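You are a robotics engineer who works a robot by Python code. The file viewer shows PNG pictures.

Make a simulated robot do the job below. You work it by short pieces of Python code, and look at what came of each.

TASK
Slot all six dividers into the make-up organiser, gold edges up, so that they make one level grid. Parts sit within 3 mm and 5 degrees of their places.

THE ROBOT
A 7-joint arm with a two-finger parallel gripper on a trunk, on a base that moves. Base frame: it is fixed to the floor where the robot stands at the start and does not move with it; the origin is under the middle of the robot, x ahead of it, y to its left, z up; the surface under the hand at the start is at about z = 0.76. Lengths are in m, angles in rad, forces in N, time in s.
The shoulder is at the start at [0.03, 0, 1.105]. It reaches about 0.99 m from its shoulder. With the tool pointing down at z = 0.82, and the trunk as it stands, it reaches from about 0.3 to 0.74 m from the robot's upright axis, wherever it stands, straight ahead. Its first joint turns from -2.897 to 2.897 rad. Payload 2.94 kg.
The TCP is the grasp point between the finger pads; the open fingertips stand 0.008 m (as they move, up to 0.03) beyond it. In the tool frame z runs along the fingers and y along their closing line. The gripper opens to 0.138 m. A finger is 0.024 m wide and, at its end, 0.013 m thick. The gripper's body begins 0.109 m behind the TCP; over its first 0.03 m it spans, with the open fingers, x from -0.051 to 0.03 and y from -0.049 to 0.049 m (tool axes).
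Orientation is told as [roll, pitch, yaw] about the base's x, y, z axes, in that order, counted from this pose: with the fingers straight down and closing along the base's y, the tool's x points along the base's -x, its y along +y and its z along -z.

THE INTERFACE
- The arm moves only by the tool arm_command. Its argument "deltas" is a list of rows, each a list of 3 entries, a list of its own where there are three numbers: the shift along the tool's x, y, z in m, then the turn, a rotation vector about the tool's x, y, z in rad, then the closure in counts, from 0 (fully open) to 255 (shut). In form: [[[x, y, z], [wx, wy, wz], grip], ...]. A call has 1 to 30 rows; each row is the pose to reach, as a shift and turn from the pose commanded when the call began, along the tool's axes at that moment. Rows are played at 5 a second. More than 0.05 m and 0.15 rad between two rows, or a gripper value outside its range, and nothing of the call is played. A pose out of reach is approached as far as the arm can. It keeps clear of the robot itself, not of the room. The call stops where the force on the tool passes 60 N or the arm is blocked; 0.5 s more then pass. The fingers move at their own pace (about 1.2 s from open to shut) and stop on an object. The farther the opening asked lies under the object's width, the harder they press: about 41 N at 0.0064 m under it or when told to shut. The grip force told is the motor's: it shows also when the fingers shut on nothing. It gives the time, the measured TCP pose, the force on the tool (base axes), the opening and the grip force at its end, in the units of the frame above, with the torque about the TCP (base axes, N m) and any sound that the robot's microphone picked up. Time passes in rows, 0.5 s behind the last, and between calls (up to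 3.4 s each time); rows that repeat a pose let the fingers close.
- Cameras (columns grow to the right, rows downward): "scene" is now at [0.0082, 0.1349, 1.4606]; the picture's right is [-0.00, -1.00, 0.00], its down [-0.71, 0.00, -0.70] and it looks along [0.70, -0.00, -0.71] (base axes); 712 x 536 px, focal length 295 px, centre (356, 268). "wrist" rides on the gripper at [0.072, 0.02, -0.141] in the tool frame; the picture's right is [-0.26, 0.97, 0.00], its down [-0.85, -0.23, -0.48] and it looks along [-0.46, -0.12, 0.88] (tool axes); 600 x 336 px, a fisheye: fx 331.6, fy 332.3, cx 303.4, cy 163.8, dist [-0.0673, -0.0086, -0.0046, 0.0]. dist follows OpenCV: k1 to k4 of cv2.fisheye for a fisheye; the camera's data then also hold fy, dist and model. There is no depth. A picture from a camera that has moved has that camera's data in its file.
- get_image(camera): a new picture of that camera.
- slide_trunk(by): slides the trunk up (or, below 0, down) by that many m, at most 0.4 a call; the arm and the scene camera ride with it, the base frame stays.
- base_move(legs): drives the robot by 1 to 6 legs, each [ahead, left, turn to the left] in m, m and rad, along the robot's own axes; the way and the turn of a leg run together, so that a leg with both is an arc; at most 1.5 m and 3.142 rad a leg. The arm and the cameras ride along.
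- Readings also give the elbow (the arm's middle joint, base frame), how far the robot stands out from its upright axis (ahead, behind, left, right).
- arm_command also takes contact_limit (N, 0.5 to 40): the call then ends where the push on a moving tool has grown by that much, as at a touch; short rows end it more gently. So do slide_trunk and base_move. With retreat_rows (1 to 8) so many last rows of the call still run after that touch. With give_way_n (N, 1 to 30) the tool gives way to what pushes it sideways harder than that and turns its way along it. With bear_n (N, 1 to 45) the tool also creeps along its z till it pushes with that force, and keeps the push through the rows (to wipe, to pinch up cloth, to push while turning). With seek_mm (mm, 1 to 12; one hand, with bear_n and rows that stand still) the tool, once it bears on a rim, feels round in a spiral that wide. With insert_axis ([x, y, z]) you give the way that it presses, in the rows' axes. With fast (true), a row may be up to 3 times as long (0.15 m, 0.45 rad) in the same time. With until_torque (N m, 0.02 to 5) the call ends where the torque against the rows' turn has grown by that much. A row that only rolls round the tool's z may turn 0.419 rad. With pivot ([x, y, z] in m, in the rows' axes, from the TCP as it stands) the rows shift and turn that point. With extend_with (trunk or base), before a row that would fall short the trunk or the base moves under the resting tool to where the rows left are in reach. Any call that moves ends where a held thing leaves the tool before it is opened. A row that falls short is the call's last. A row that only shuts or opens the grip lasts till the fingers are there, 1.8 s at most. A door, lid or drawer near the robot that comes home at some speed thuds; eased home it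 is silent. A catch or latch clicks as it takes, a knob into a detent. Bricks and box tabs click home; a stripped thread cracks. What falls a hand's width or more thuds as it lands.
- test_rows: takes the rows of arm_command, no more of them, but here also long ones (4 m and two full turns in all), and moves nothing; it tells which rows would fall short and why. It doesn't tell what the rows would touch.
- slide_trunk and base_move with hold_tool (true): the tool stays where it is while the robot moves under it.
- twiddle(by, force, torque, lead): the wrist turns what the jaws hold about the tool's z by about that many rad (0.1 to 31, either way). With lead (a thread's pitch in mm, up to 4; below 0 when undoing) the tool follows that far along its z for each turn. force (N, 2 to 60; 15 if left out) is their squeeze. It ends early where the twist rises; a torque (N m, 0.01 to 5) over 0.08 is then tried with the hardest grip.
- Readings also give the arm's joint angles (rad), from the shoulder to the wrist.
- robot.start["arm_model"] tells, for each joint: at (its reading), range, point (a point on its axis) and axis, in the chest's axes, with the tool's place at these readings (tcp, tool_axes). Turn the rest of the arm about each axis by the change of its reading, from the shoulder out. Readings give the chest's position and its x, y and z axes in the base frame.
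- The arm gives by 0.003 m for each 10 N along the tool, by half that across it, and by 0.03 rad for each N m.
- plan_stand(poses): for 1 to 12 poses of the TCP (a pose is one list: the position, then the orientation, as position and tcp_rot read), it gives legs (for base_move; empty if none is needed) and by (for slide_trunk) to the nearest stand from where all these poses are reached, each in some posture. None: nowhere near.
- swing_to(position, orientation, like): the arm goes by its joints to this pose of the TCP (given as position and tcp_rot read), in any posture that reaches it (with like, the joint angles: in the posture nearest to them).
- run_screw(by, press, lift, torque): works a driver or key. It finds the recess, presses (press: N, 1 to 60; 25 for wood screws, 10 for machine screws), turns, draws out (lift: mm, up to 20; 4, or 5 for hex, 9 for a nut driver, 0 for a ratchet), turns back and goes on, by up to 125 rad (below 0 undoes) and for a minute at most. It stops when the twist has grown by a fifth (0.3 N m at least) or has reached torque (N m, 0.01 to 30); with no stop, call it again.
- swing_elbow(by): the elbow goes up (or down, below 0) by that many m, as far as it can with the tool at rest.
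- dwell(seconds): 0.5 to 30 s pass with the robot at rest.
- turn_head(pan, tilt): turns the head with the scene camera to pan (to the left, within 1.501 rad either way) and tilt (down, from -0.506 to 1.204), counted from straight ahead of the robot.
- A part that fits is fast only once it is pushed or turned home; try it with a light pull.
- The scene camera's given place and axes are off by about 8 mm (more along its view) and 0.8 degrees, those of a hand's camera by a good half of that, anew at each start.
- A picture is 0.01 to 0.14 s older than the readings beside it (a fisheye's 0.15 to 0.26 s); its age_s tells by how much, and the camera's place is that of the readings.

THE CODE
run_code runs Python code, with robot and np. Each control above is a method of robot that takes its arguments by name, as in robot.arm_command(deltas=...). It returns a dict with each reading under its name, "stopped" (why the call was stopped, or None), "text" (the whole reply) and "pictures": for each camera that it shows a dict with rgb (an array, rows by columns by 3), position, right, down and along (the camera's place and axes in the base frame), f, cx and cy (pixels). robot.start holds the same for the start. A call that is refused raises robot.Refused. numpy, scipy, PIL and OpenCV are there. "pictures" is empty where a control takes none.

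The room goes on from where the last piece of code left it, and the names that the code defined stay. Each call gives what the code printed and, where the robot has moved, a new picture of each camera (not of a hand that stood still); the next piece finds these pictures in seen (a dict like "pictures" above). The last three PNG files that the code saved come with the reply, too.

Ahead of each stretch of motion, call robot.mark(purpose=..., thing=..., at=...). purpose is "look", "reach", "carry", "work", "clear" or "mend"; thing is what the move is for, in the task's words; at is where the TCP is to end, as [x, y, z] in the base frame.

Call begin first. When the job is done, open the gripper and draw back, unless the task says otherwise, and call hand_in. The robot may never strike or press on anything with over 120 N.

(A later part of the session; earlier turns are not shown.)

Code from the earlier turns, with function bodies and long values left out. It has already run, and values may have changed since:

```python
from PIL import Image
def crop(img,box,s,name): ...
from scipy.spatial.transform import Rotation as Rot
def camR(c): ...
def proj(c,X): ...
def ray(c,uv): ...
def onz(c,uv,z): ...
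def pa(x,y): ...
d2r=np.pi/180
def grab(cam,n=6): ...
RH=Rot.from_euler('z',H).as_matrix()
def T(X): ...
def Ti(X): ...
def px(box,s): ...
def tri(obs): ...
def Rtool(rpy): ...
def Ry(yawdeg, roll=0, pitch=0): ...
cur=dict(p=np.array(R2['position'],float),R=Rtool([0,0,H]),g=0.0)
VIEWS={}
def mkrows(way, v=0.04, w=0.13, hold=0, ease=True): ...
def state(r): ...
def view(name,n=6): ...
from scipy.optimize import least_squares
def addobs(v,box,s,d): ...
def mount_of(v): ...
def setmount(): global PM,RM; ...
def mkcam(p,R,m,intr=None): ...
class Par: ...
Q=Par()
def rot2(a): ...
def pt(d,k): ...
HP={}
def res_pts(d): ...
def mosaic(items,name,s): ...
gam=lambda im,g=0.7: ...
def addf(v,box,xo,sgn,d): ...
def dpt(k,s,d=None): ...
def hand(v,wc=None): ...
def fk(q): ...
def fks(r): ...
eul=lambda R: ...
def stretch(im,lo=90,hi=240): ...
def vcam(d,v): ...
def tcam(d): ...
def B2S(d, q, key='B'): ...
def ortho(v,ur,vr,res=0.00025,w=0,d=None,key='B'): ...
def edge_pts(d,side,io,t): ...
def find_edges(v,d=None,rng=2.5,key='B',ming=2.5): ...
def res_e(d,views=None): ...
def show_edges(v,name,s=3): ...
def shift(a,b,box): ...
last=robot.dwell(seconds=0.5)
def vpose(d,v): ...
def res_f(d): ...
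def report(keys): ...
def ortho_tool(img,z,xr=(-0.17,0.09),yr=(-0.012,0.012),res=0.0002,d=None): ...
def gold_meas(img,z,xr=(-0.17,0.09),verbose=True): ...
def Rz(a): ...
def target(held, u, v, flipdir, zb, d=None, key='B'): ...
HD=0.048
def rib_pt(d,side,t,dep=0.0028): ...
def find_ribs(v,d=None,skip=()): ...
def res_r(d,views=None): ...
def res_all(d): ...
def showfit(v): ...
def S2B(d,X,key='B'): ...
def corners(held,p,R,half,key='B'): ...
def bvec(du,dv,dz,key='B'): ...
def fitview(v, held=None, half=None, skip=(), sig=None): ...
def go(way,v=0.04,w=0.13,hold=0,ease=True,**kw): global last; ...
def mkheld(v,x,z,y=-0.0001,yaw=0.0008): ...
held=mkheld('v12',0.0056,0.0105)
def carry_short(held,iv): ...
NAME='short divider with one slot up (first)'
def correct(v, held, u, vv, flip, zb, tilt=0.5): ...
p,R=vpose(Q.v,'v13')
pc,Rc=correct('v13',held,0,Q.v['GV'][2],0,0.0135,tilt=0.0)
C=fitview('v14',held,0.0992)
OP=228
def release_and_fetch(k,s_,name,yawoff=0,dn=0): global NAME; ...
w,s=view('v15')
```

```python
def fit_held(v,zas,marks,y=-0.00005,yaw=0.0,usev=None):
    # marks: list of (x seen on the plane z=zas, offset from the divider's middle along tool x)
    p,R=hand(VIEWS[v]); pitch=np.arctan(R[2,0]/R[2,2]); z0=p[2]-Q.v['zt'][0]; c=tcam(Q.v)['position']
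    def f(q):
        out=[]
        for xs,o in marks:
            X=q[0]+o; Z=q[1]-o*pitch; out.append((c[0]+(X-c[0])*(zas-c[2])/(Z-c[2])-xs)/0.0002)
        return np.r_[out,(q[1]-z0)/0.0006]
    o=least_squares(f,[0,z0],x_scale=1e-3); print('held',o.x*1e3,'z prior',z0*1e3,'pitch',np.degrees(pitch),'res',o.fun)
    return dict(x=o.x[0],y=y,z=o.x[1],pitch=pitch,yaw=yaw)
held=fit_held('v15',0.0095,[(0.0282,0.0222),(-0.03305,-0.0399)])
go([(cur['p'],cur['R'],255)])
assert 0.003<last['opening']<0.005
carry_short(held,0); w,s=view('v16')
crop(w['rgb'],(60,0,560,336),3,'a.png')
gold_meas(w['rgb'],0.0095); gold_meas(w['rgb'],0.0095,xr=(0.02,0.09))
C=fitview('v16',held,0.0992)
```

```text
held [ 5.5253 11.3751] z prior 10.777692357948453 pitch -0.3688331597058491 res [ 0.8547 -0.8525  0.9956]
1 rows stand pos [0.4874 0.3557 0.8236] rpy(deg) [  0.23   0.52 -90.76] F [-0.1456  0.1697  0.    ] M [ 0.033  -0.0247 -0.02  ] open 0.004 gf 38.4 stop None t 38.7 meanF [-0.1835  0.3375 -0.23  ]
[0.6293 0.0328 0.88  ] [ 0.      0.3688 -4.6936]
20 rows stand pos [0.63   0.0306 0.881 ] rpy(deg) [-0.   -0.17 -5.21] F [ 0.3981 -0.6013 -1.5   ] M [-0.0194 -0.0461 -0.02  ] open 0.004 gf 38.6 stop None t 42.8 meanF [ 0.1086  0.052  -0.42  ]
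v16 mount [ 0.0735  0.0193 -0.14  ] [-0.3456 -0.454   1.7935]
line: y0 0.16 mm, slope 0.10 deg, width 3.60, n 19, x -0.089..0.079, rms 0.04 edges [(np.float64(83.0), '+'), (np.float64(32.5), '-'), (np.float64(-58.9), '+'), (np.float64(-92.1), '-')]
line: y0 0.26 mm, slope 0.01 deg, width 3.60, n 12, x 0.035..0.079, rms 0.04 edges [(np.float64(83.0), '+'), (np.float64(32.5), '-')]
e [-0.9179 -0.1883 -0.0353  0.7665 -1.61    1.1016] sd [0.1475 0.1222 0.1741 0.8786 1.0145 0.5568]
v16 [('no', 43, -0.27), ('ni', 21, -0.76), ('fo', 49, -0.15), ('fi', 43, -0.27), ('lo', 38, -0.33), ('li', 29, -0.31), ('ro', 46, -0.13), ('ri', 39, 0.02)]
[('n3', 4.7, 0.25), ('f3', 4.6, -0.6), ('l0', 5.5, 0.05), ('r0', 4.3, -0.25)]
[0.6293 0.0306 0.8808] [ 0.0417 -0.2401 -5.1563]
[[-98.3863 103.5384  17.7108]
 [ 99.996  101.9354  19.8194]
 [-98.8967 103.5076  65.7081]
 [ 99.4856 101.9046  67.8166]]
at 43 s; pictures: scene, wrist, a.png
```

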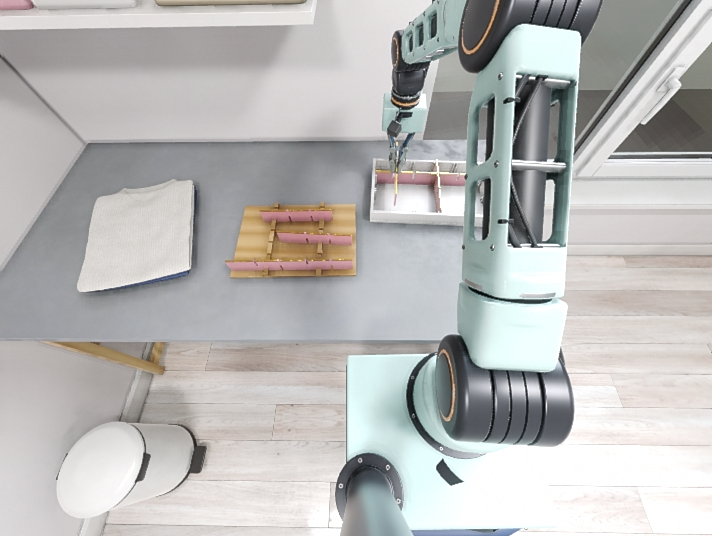

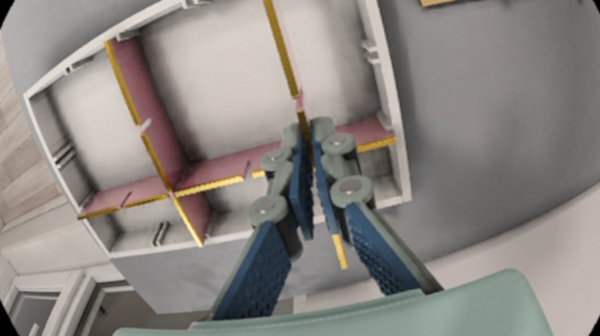

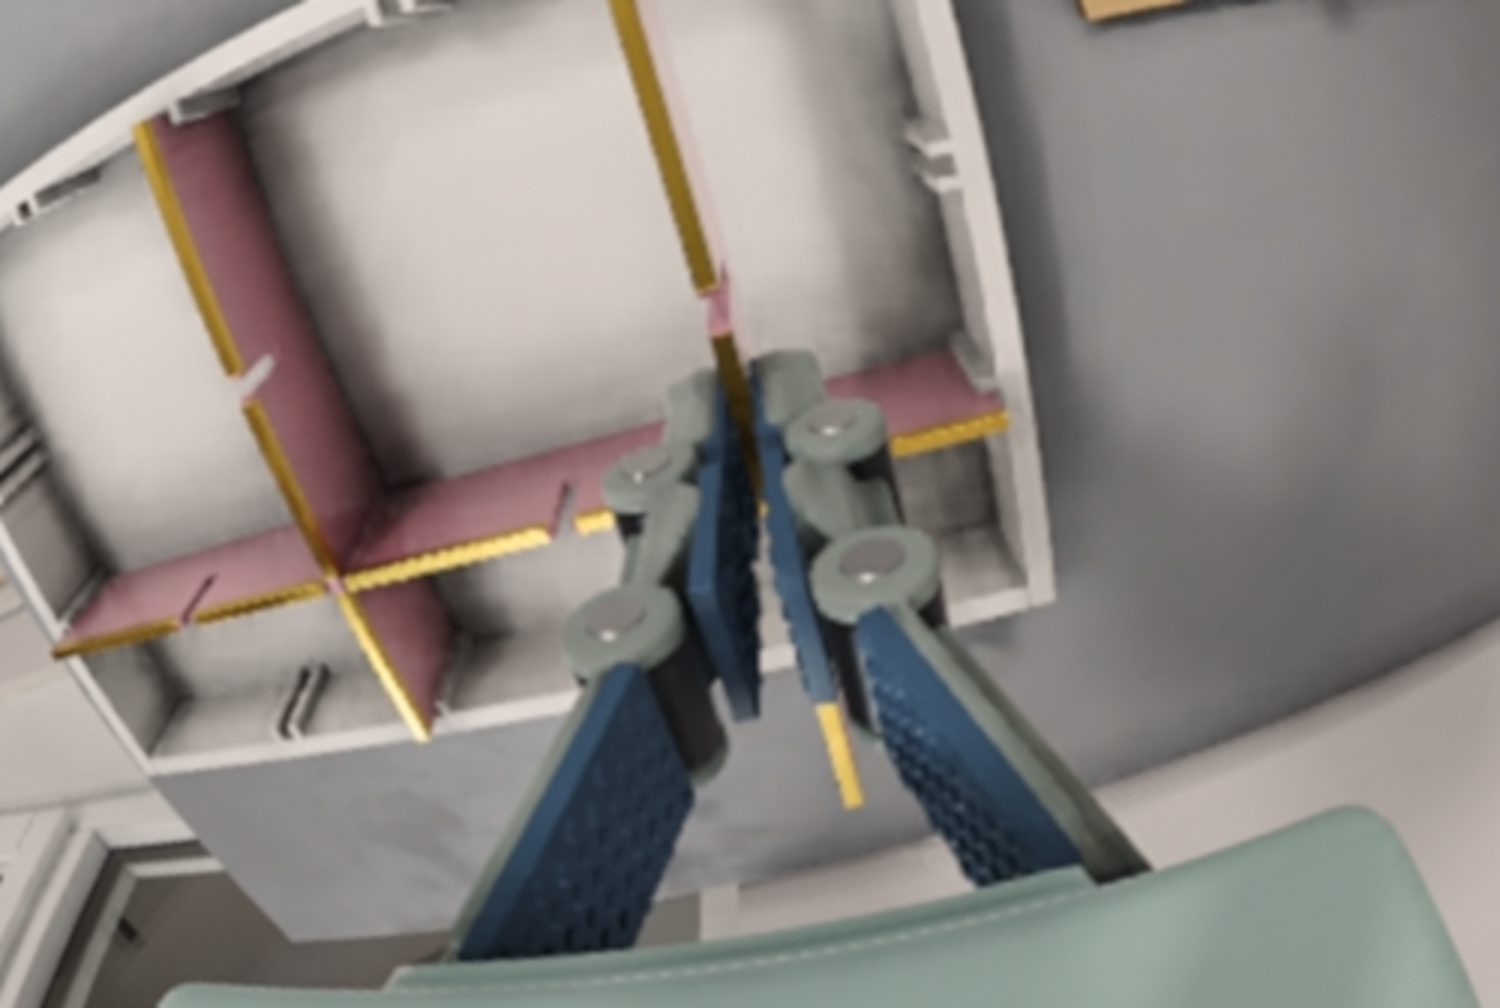

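```python
held=fit_held('v15',0.0095,[(0.02835,0.0222),(-0.0921,-0.0992)],y=0.0001,yaw=0.001)
p,R=vpose(Q.v,'v16'); print(corners(held,p,R,0.0992))
pc,Rc=correct('v16',held,0,Q.v['GV'][0],0,0.015,tilt=0.6)
go([(pc,Rc,255),(pc+[0,0,-0.001],Rc,255),(pc+[0,0,-0.054],Rc,255)],v=0.004,w=0.004,ease=False,hold=2,contact_limit=4); w,s=view('v17')
crop(w['rgb'],(60,0,560,336),3,'a.png')
C=fitview('v17',held,0.0992)
```

```text
held [ 5.5807 11.4437] z prior 10.777692357948453 pitch -0.3688331597058491 res [ 0.4867 -0.4843  1.11  ]
[[-98.4395 103.7879  17.6421]
 [ 99.9412 101.9865  19.7505]
 [-98.9499 103.7573  65.6394]
 [ 99.4308 101.9559  67.7478]]
correction mm [-0.2066  2.0097 -3.7295] deg [0.0064 0.3662 0.52  ]
19 rows stand pos [0.6296 0.0332 0.8261] rpy(deg) [ 0.29  0.52 -4.41] F [ 1.5378 -0.2126  0.4   ] M [-0.0568  0.0456 -0.14  ] open 0.004 gf 38.4 stop stopped in row 19: the force on the tool changed by as much as was asked; the commanded pose now lies on the row's line, as far along as the tool got t 47.0 meanF [ 2.7777 -1.2112  3.9   ]
v17 mount [ 0.0737  0.0214 -0.1404] [-0.35   -0.4567  1.7948]
e [-0.8945 -1.3365 -0.2163  0.7033 -2.4713 -0.1769] sd [0.1013 0.0745 0.1441 0.7268 1.0215 0.5564]
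v17 [('no', 37, -0.22), ('ni', 27, -0.53), ('fo', 48, -0.08), ('fi', 39, -0.23), ('lo', 39, -0.35), ('li', 29, -0.31), ('ro', 35, -0.25), ('ri', 31, -0.03)]
[('n3', 4.4, 0.1), ('f3', 4.6, -0.6), ('l0', 5.2, -0.1), ('r0', 4.4, -0.2)]
[0.6291 0.0331 0.8261] [ 0.3505  0.271  -4.4704]
[[-99.3423 105.2921 -36.1383]
 [ 99.0566 105.8586 -35.8008]
 [-99.4231 104.9983  11.8608]
 [ 98.9758 105.5649  12.1983]]
at 47 s; pictures: scene, wrist, a.png
```

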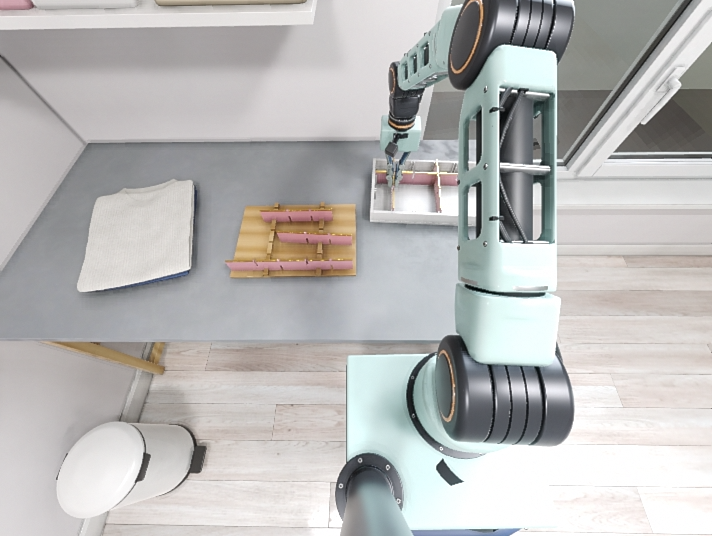

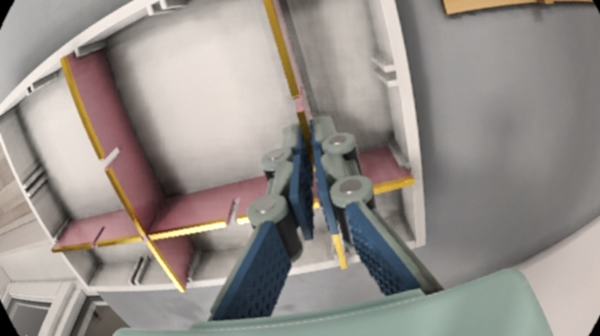

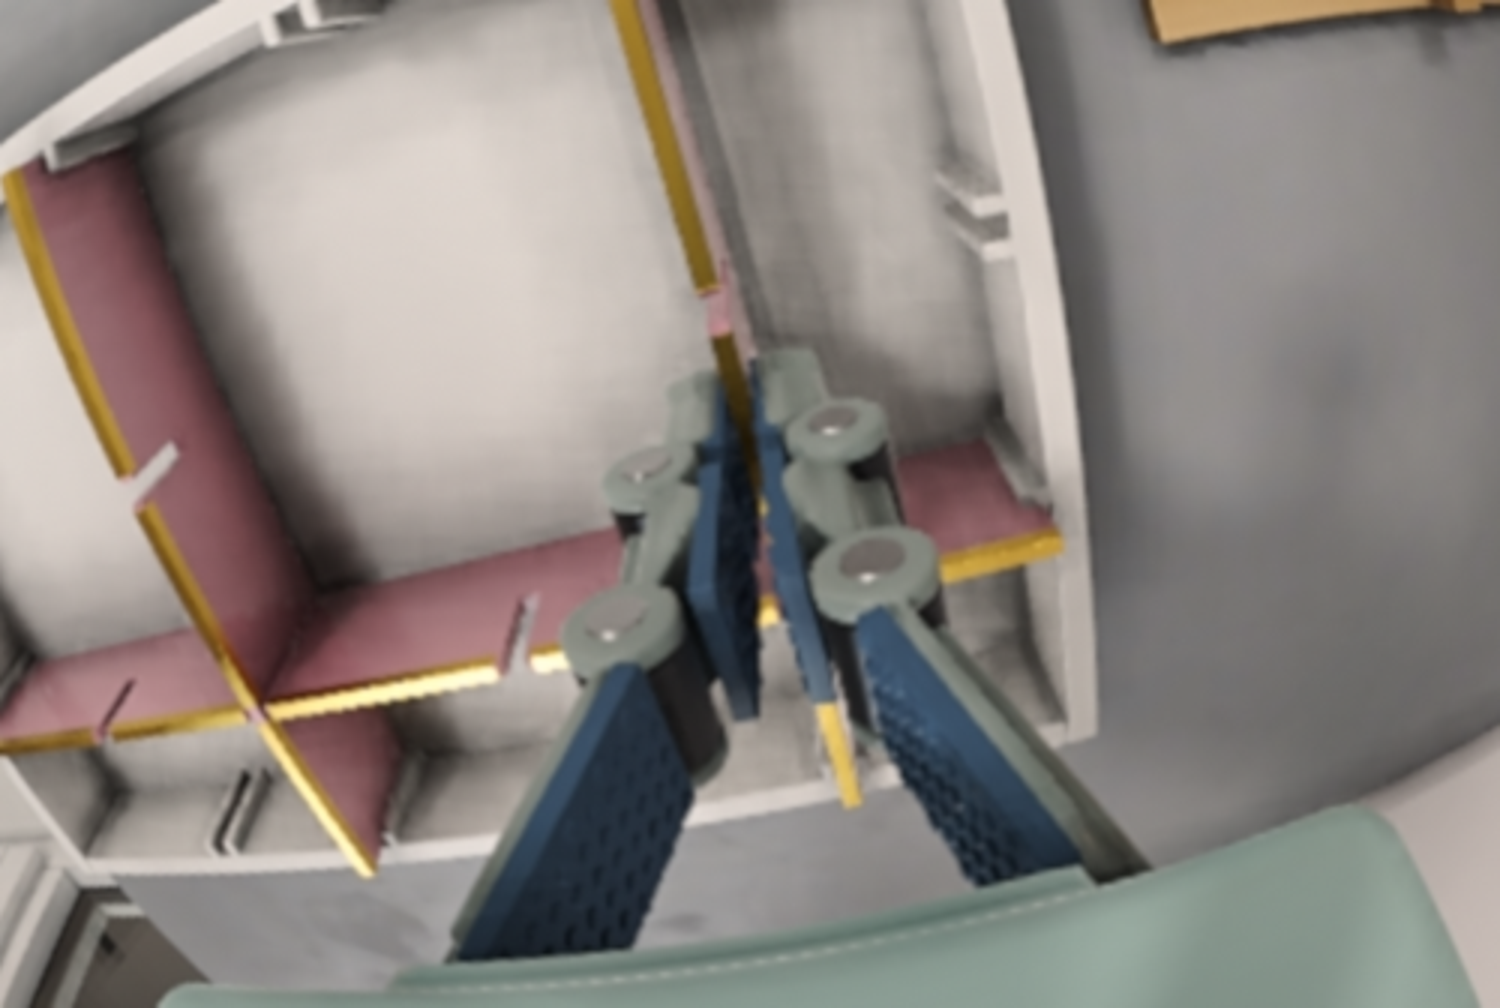

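```python
assert C[:2,2].max()<-33.5
OP=222
release_and_fetch('L1',0.162,'light long divider',yawoff=180); w,s=view('v18')
crop(w['rgb'],(100,0,520,336),3,'a.png'); pf,_=gold_meas(w['rgb'],0.0095)
```

```text
1 rows stand pos [0.6295 0.0332 0.826 ] rpy(deg) [ 0.29  0.52 -4.41] F [ 0.7909 -0.441  -0.1   ] M [-0.0238  0.0208  0.    ] open 0.018 gf 0.1 stop None t 47.6 meanF [ 0.0303 -0.3924  0.15  ]
20 rows stand pos [0.3706 0.3098 0.8225] rpy(deg) [-0.46 -0.23 89.15] F [-0.6306  0.0482  0.7   ] M [ 0.0107 -0.0262 -0.02  ] open 0.018 gf 0.0 stop None t 51.7 meanF [ 0.2725  0.2868 -0.41  ]
v18 mount [ 0.0697  0.0206 -0.1403] [-0.3464 -0.4529  1.7927]
line: y0 4.19 mm, slope -0.31 deg, width 4.20, n 34, x -0.133..0.079, rms 0.10 edges [(np.float64(81.9), '+'), (np.float64(43.4), '-'), (np.float64(34.7), '+'), (np.float64(-28.2), '-'), (np.float64(-33.7), '+'), (np.float64(-86.8), '-'), (np.float64(-95.0), '+')]
at 52 s; pictures: scene, wrist, a.png
```

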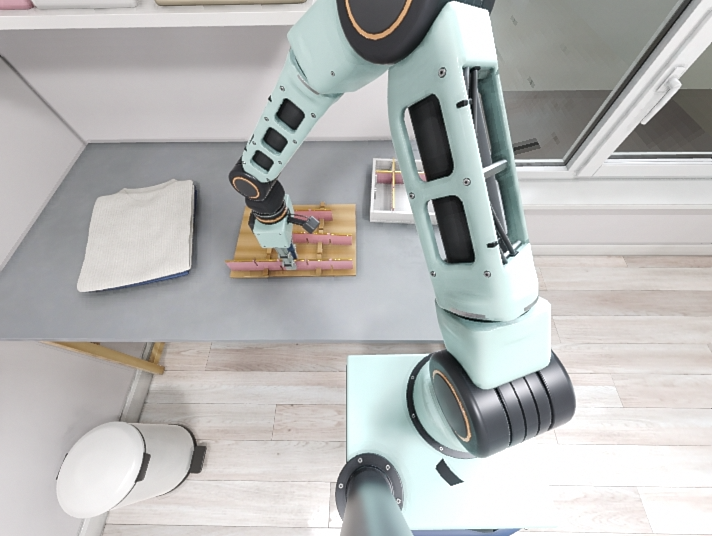

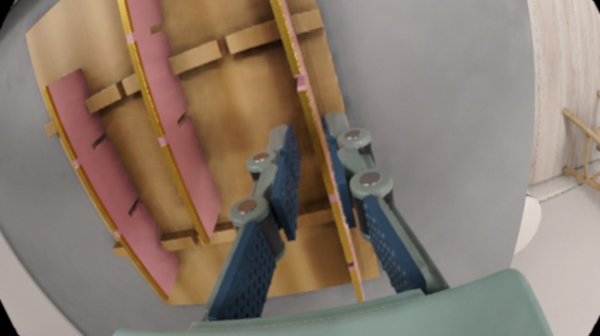

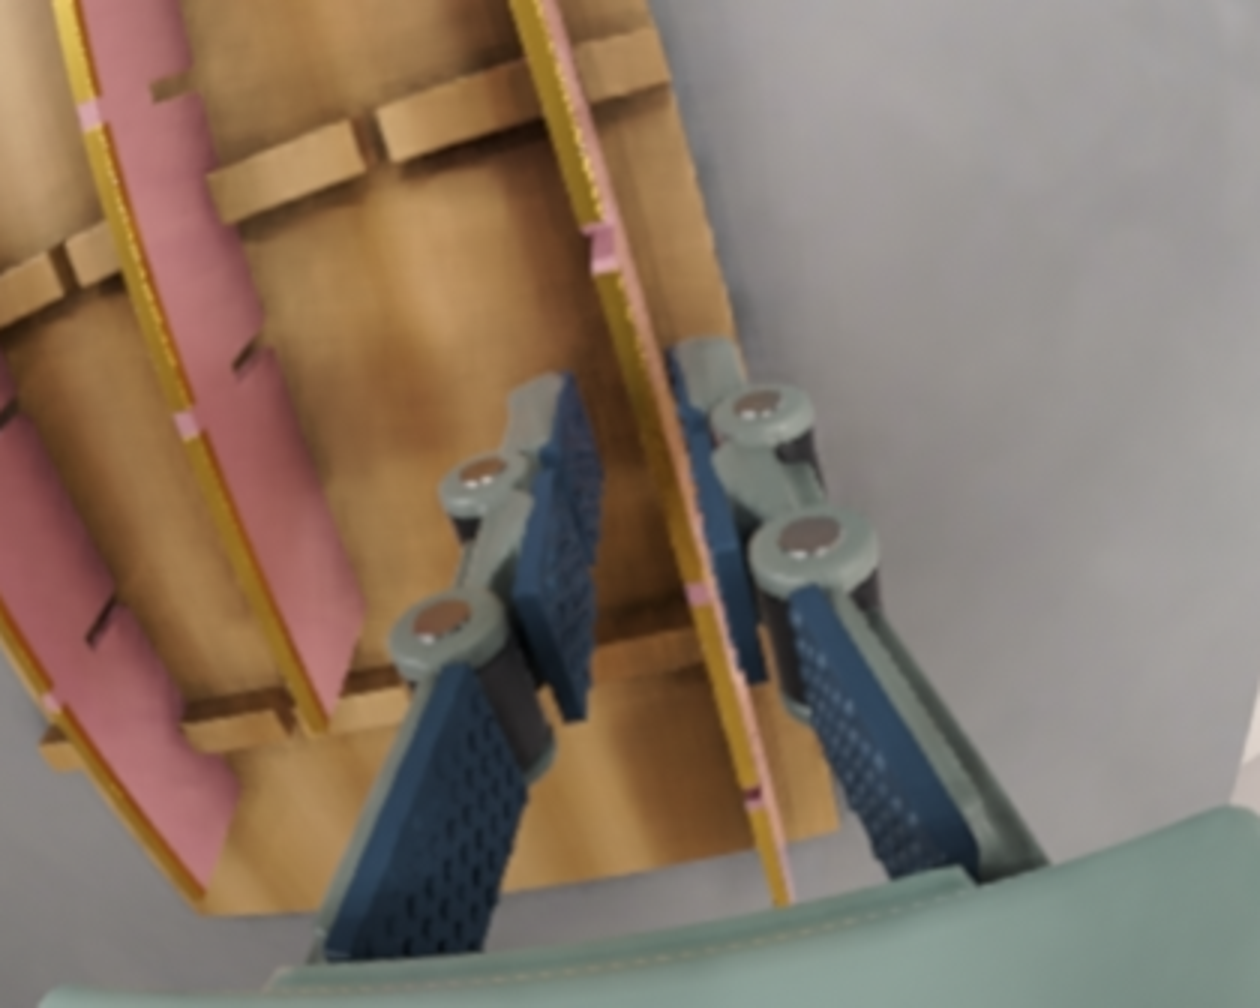

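```python
pc=cur['p']+cur['R']@np.array([0,0.0041,0]); Rc=cur['R']@Rot.from_rotvec([0,0,-0.31*d2r]).as_matrix()
go([(pc,Rc,OP),(pc+cur['R']@np.array([0,1e-5,0]),Rc,OP)],ease=False,hold=1)
go([(cur['p'],cur['R'],255)],hold=1); w,s=view('v19'); pf,_=gold_meas(w['rgb'],0.0095)
```

```text
2 rows stand pos [0.3668 0.3123 0.823 ] rpy(deg) [-0.52 -0.23 89.73] F [0.6694 0.044  1.2   ] M [-0.0015  0.0223 -0.01  ] open 0.018 gf 0.1 stop None t 52.2 meanF 
2 rows stand pos [0.367  0.3122 0.8228] rpy(deg) [-0.4  -0.23 89.73] F [0.0628 0.4075 0.1   ] M [-0.0078 -0.0184  0.03  ] open 0.004 gf 38.1 stop None t 53.4 meanF [-0.3295  0.1711 -0.13  ]
v19 mount [ 0.0719  0.0203 -0.1394] [-0.3449 -0.4541  1.7944]
line: y0 -0.12 mm, slope 0.05 deg, width 4.25, n 26, x -0.133..0.079, rms 0.06 edges [(np.float64(83.1), '+'), (np.float64(44.4), '-'), (np.float64(35.8), '+'), (np.float64(-58.7), '+'), (np.float64(-85.4), '-'), (np.float64(-93.7), '+')]
at 53 s; pictures: scene, wrist
```

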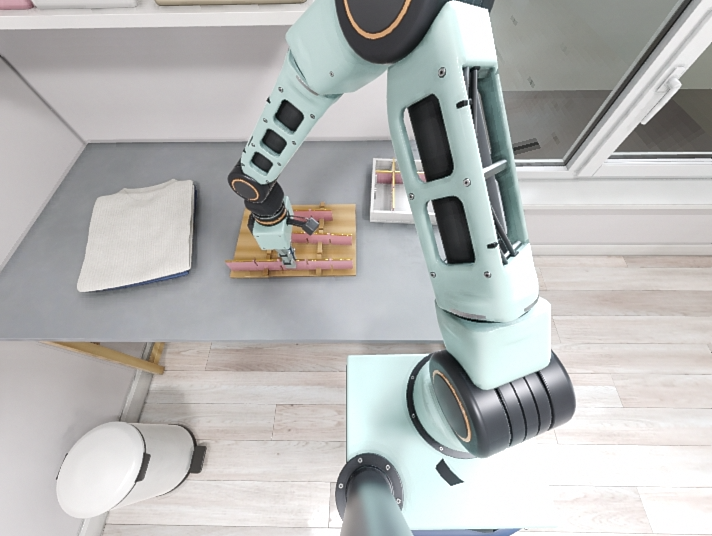

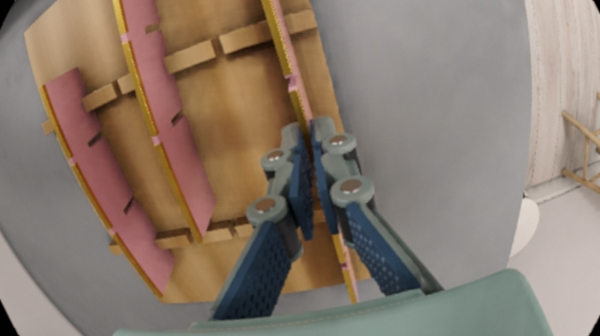

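```python
held=fit_held('v19',0.0095,[(0.0401,0.045),(-0.08955,-0.085)],y=-0.0001,yaw=0.0008)
cur['p']=Ti(hand(VIEWS['v19'])[0])
p,R=target(held,Q.v['GU'][0],0,-np.pi/2,0.018); p0=T(cur['p']); yaw0=eul(RH.T@cur['R'])[2]; yaw1=eul(R)[2]; print(p,eul(R))
robot.mark(purpose='carry',thing=NAME,at=Ti(p-[0,0,0.054]).tolist())
a=p0+[0,0,0.064]; b=p+[0,0,0.012]
way=[(Ti(a),cur['R'],255)]+[(Ti(a+t*(b-a)+[0,0,dz]),Ry(yaw0+t*(yaw1-yaw0)),255) for t,dz in((0.1,0.016),(0.5,0.02),(0.92,0.01))]+[(Ti(p),RH@R,255)]
rows=mkrows(way,0.033,0.146,3); print(len(rows)); t=robot.test_rows(deltas=rows)['text']; print(t); assert 'every row' in t
go(way,v=0.033,w=0.146,hold=3); w,s=view('v20')
crop(w['rgb'],(60,0,560,336),3,'a.png')
gold_meas(w['rgb'],0.0095)
C=fitview('v20',held,0.1592)
```

```text
held [-4.8237  9.4413] z prior 9.260922088313862 pitch 0.19629511757033835 res [ 0.1208 -0.1211  0.3006]
[ 0.5935 -0.0646  0.8781] [ -0.0001  -0.1963 -94.6477]
29
would fall short: row 25, 26, 27, 28, 29 (row 25: joint 7 at its end (1 is at the shoulder); short by 0.003 m and 0.977 rad; another posture of the arm reaches the last pose; with extend_with the robot looks for a place from which the rows are in reach)
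Traceback (most recent call last):
  File "code43", line 8, in <module>
    rows=mkrows(way,0.033,0.146,3); print(len(rows)); t=robot.test_rows(deltas=rows)['text']; print(t); assert 'every row' in t
                                                                                                               ^^^^^^^^^^^^^^^^
AssertionError
at 53 s; pictures: scene, wrist
```

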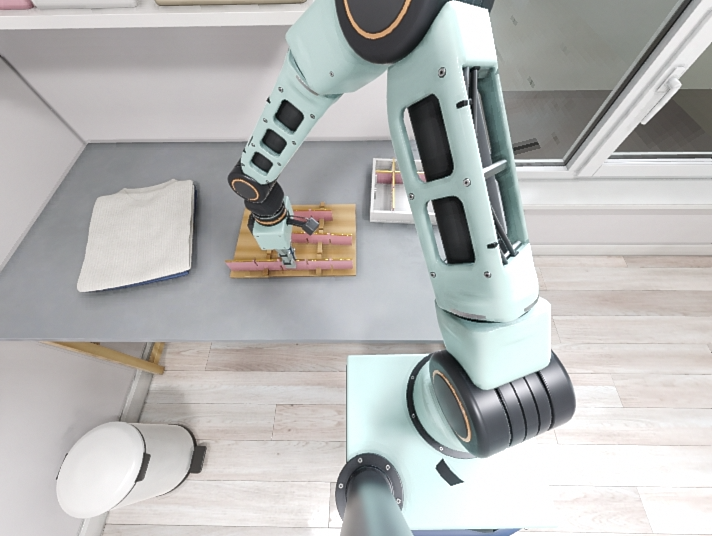

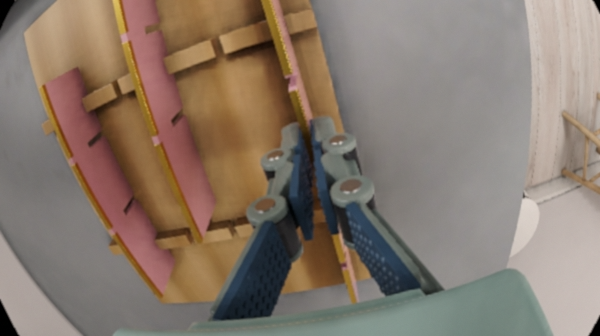

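```python
_mk=mkrows
def mkrows(way,v=0.04,w=0.13,hold=0,ease=True):
    rows=_mk(way,v,w,hold,ease); prev=np.zeros(3); out=[]
    for sh,rv,g in rows:
        rv=np.array(rv); n=np.linalg.norm(rv)
        if n>2:
            alt=rv*(1-2*np.pi/n)
            if np.linalg.norm(alt-prev)<np.linalg.norm(rv-prev): rv=alt
        prev=rv; out.append([sh,rv.tolist(),g])
    return out
rows=mkrows(way,0.033,0.146,3); print(np.array([r[1] for r in rows])[-8:]); t=robot.test_rows(deltas=rows)['text']; print(t); assert 'every row' in t
go(way,v=0.033,w=0.146,hold=3); w,s=view('v20')
crop(w['rgb'],(60,0,560,336),3,'a.png')
gold_meas(w['rgb'],0.0095)
C=fitview('v20',held,0.1592)
```

```text
[[0.     0.     2.7678]
 [0.     0.     2.9097]
 [0.0018 0.0001 3.0516]
 [0.0044 0.0002 3.1722]
 [0.0055 0.0002 3.2219]
 [0.0055 0.0002 3.2219]
 [0.0055 0.0002 3.2219]
 [0.0055 0.0002 3.2219]]
every row is in reach
29 rows stand pos [ 0.5908 -0.0677  0.8781] rpy(deg) [  0.69  -0.11 -95.05] F [-1.0381  0.111  -1.2   ] M [ 0.    0.   -0.02] open 0.004 gf 38.1 stop None t 59.3 meanF [ 0.4084 -0.009  -0.83  ]
v20 mount [ 0.0726  0.0179 -0.1413] [-0.3448 -0.4553  1.7943]
line: y0 -0.03 mm, slope 0.02 deg, width 3.90, n 29, x -0.133..0.079, rms 0.04 edges [(np.float64(83.1), '+'), (np.float64(44.3), '-'), (np.float64(35.9), '+'), (np.float64(-59.1), '+')]
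e [ 0.2417  0.7938 -0.2613 -0.3578  0.1029 -0.1925] sd [0.1275 0.152  0.0979 0.7457 0.944  0.5613]
v20 [('no', 51, -0.23), ('ni', 34, -0.24), ('fo', 51, -0.26), ('fi', 40, -0.24), ('ro', 29, -0.07), ('ri', 25, -0.09)]
[('n1', 5.1, -0.05), ('f1', 5.3, -0.15), ('f3', 4.6, 0.0)]
[ 0.5904 -0.0674  0.8784] [  0.6428  -0.1194 -95.1008]
[[ -23.1922  156.1986   18.4891]
 [ -25.6976 -162.1913   18.059 ]
 [ -23.7312  156.138    66.4861]
 [ -26.2366 -162.2519   66.056 ]]
at 59 s; pictures: scene, wrist, a.png
```

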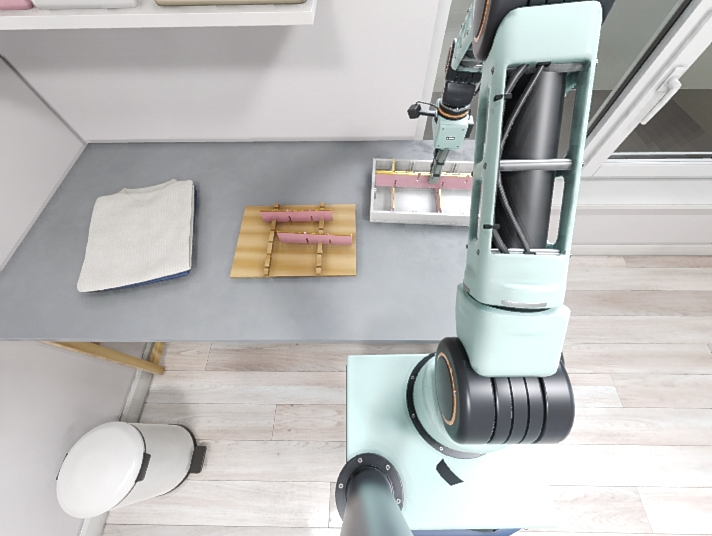

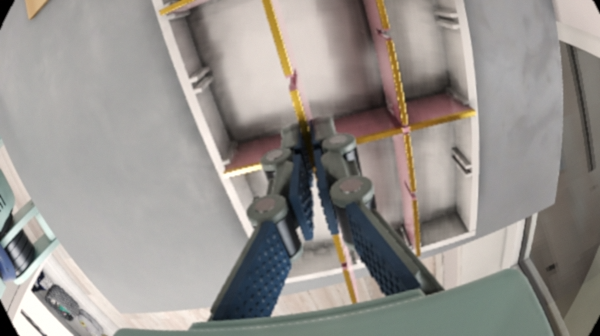

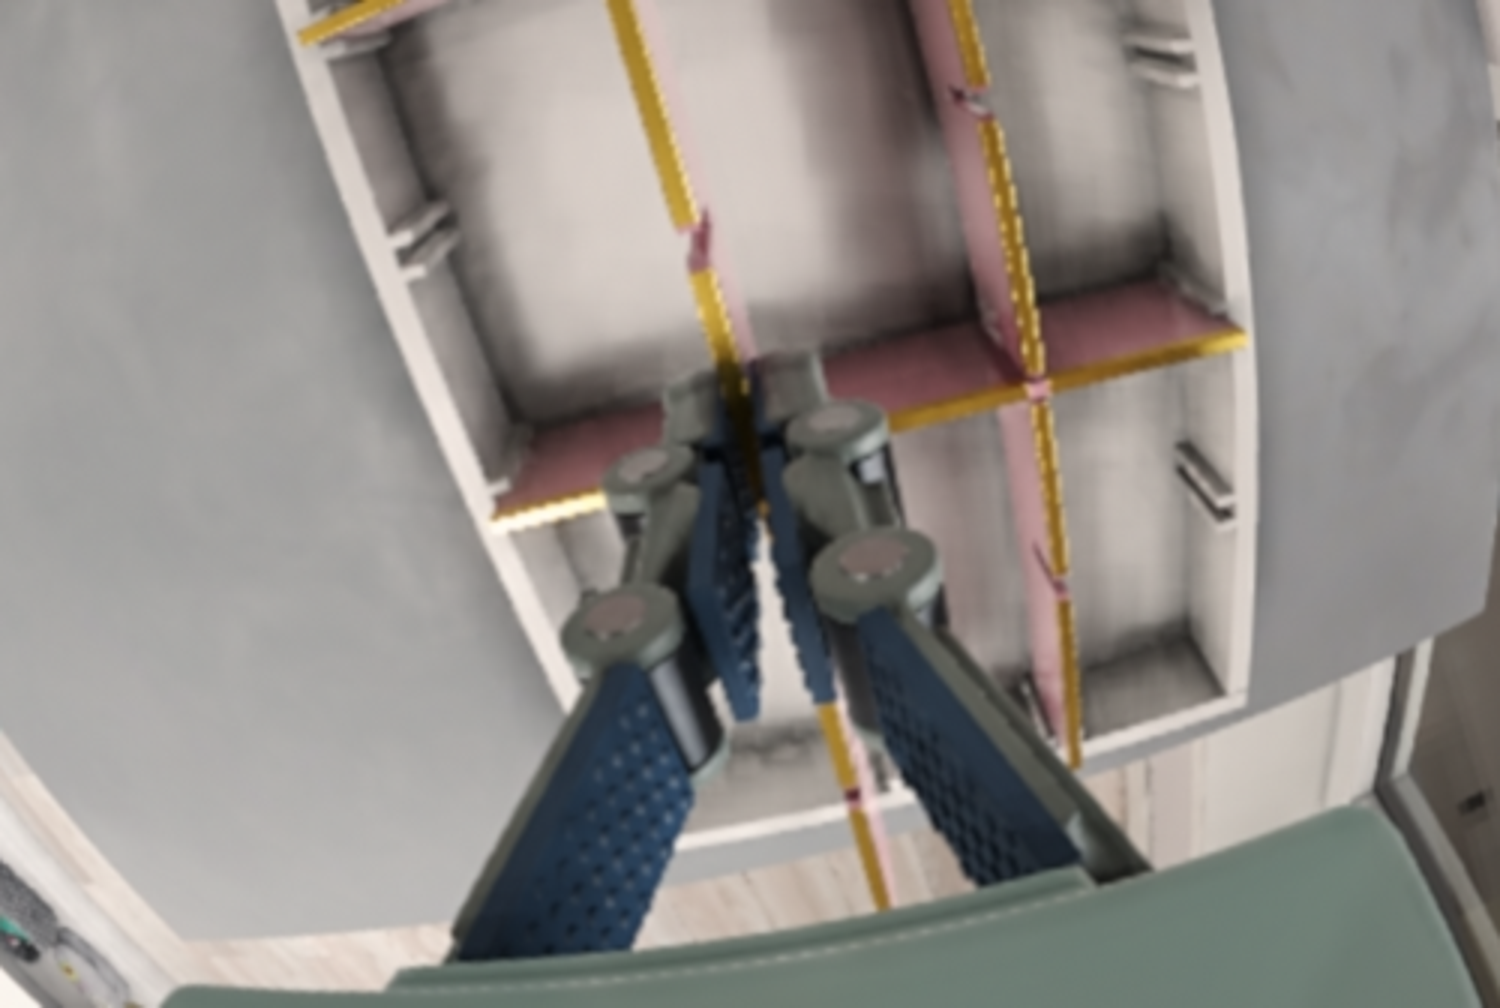

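```python
held.update(y=-0.00005,yaw=0.0005)
pc,Rc=correct('v20',held,Q.v['GU'][0],0,-np.pi/2,0.0145,tilt=0.5)
go([(pc,Rc,255)],v=0.003,w=0.005,ease=False,hold=3); w,s=view('v21')
C=fitview('v21',held,0.1592)
```

```text
correction mm [ 2.7631  2.8143 -3.7754] deg [-0.0109  0.3235  0.4341]
5 rows stand pos [ 0.5928 -0.0642  0.8721] rpy(deg) [  0.06  -0.11 -94.42] F [-0.5143  0.3247 -0.5   ] M [ 0.0146 -0.017   0.    ] open 0.004 gf 38.5 stop None t 60.4 meanF [ 0.1272 -0.1619 -0.56  ]
v21 mount [ 0.0742  0.0179 -0.1422] [-0.3485 -0.4537  1.7937]
e [ 0.5733  0.1247  1.2064 -0.5359 -0.2844 -1.1949] sd [0.1256 0.1598 0.0898 0.7342 0.9592 0.5381]
v21 [('no', 51, -0.22), ('ni', 34, -0.2), ('fo', 53, -0.25), ('fi', 41, -0.27), ('ro', 31, -0.1), ('ri', 25, -0.1)]
[('n1', 4.9, 0.05), ('f1', 5.4, -0.2), ('f3', 4.6, 0.0)]
[ 0.593  -0.064   0.8743] [  0.1137  -0.1757 -94.4923]
[[ -23.0812  159.8335   14.2876]
 [ -22.1195 -158.565    14.1726]
 [ -23.1764  159.8159   62.2875]
 [ -22.2147 -158.5826   62.1725]]
at 60 s; pictures: scene, wrist
```

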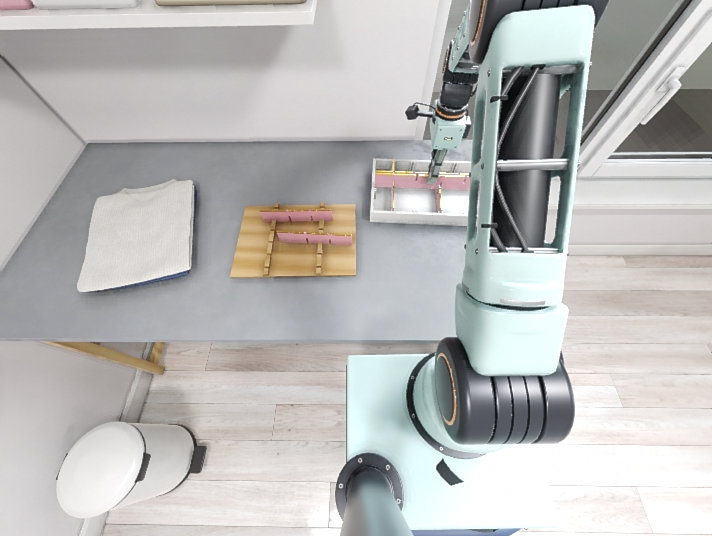

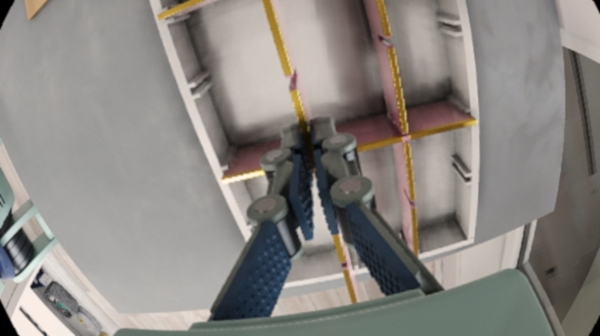

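```python
p0=cur['p'].copy(); c1=bvec(0.0004,-0.0005,0); Rc=Rz(-0.13*d2r)@cur['R']
go([(p0+c1+[0,0,-0.001],Rc,255),(p0+c1+[0,0,-0.0535],Rc,255)],v=0.004,w=0.002,ease=False,hold=2,contact_limit=4); w,s=view('v22')
crop(w['rgb'],(60,0,560,336),3,'a.png')
C=fitview('v22',held,0.1592)
```

```text
17 rows stand pos [ 0.5939 -0.0632  0.8239] rpy(deg) [  0.06  -0.23 -94.54] F [-0.3247 -0.5143  0.5   ] M [ 0.0339  0.0291 -0.03  ] open 0.004 gf 38.4 stop stopped in row 17: the force on the tool changed by as much as was asked; the commanded pose now lies on the row's line, as far along as the tool got t 64.3 meanF [-1.0745  0.0504  5.16  ]
v22 mount [ 0.0723  0.0177 -0.1415] [-0.3466 -0.4541  1.7947]
e [ 0.546  -0.1099  0.0312  0.2312 -0.1296  1.2057] sd [0.1029 0.1095 0.0696 0.7255 1.1199 0.5085]
v22 [('no', 47, -0.16), ('ni', 34, -0.09), ('fo', 54, -0.21), ('fi', 42, -0.2)]
[('n1', 5.1, -0.05), ('f1', 5.3, -0.05), ('f3', 4.8, 0.1)]
[ 0.5938 -0.0641  0.8246] [  0.0745  -0.2164 -94.503 ]
[[ -22.2721  159.7161  -35.6041]
 [ -21.371  -158.6826  -35.4926]
 [ -22.3346  159.7327   12.3958]
 [ -21.4335 -158.666    12.5074]]
at 64 s; pictures: scene, wrist, a.png
```

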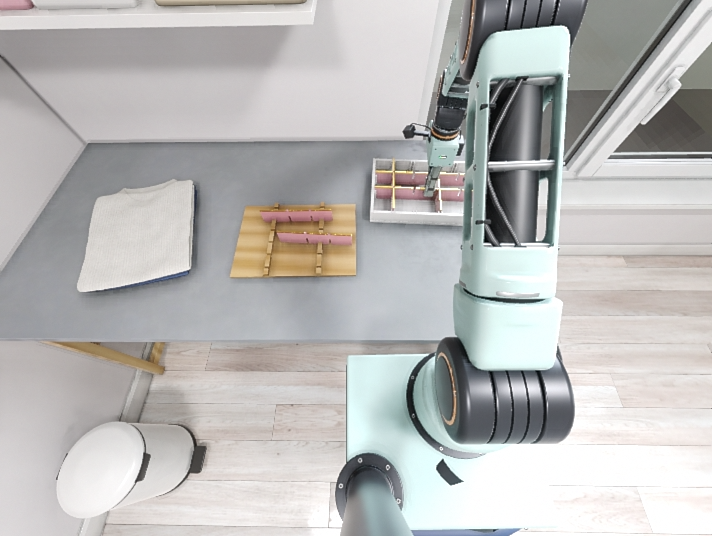

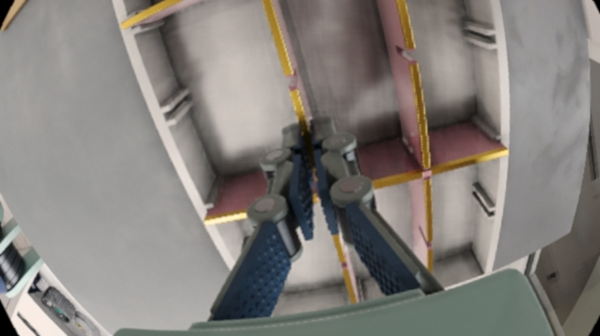

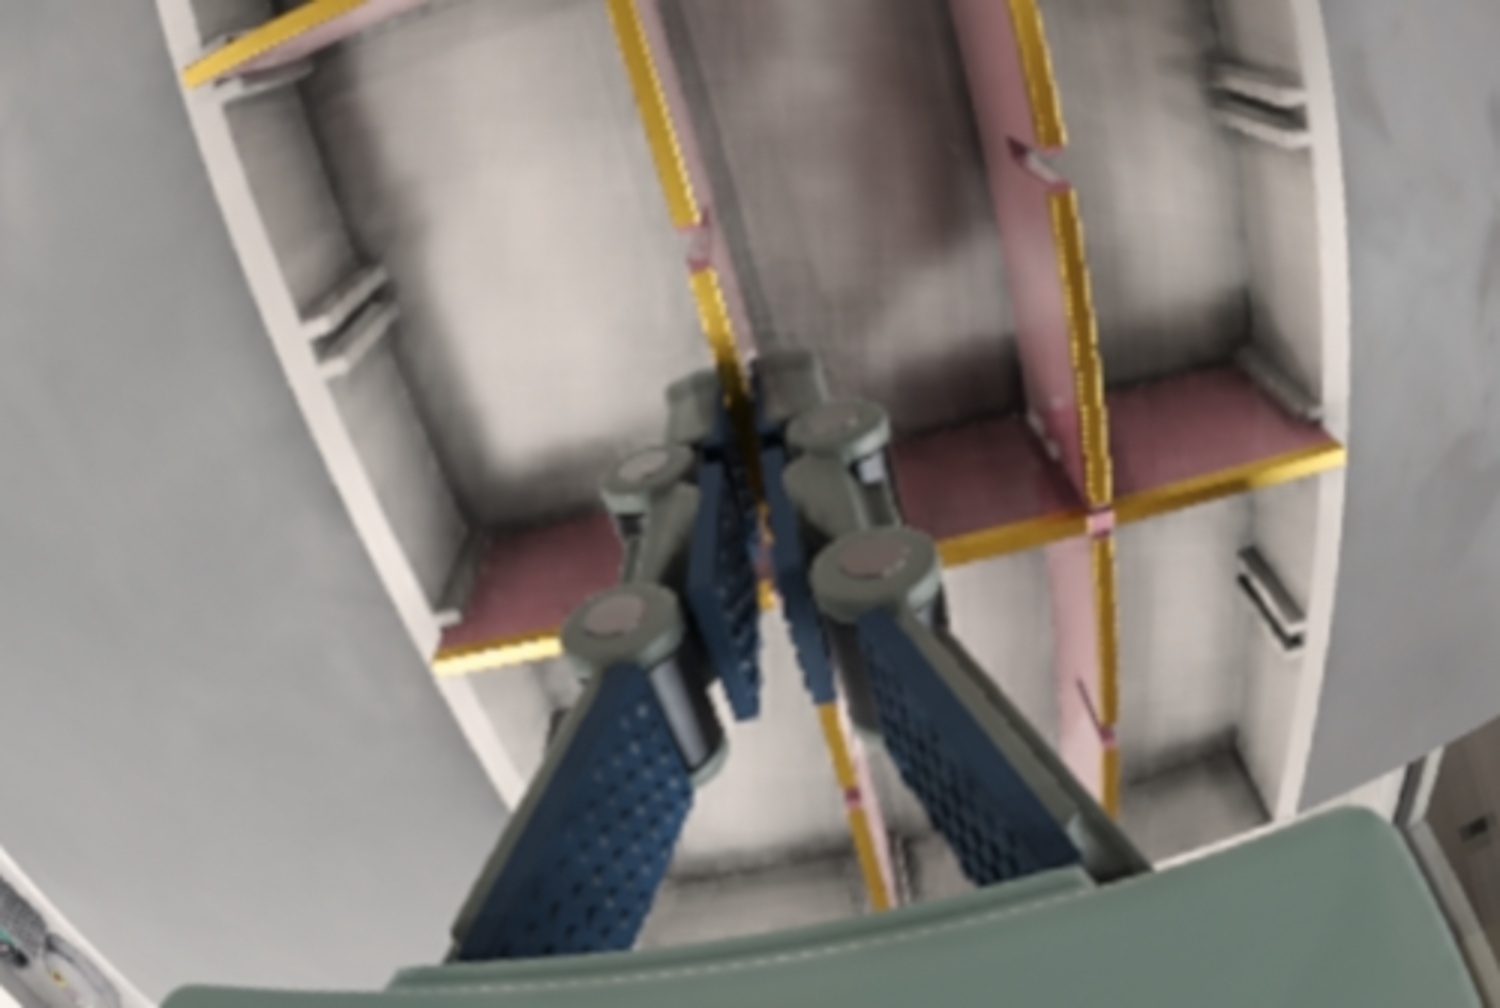

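```python
assert C[:2,2].max()<-33.5
def rebase(v):
    p,R=vpose(Q.v,v); cur['p']=Ti(p); cur['R']=RH@R
rebase('v22'); OP=208
release_and_fetch('S1',0.107,'short divider with both slots down (first)'); w,s=view('v23')
crop(w['rgb'],(100,0,520,336),3,'a.png'); pf,_=gold_meas(w['rgb'],0.0095)
```

```text
1 rows stand pos [ 0.5938 -0.0632  0.8238] rpy(deg) [  0.06  -0.23 -94.54] F [ 0.   0.  -0.3] M [ 0.0092 -0.0039  0.    ] open 0.0248 gf 0.0 stop None t 64.8 meanF [-0.1236 -0.165   0.09  ]
17 rows stand pos [0.4472 0.2466 0.8235] rpy(deg) [  0.17   0.06 -95.11] F [-0.0534  0.1309  0.2   ] M [ 0.0015 -0.0223  0.01  ] open 0.0248 gf 0.1 stop None t 68.3 meanF [-0.0763  0.2056  0.1   ]
v23 mount [ 0.0717  0.0179 -0.1405] [-0.3465 -0.4536  1.7915]
line: y0 -0.99 mm, slope -0.11 deg, width 4.30, n 34, x -0.085..0.083, rms 0.09 edges [(np.float64(83.5), '+'), (np.float64(35.1), '-'), (np.float64(29.6), '+'), (np.float64(-26.7), '-'), (np.float64(-31.8), '+'), (np.float64(-87.9), '-')]
at 68 s; pictures: scene, wrist, a.png
```

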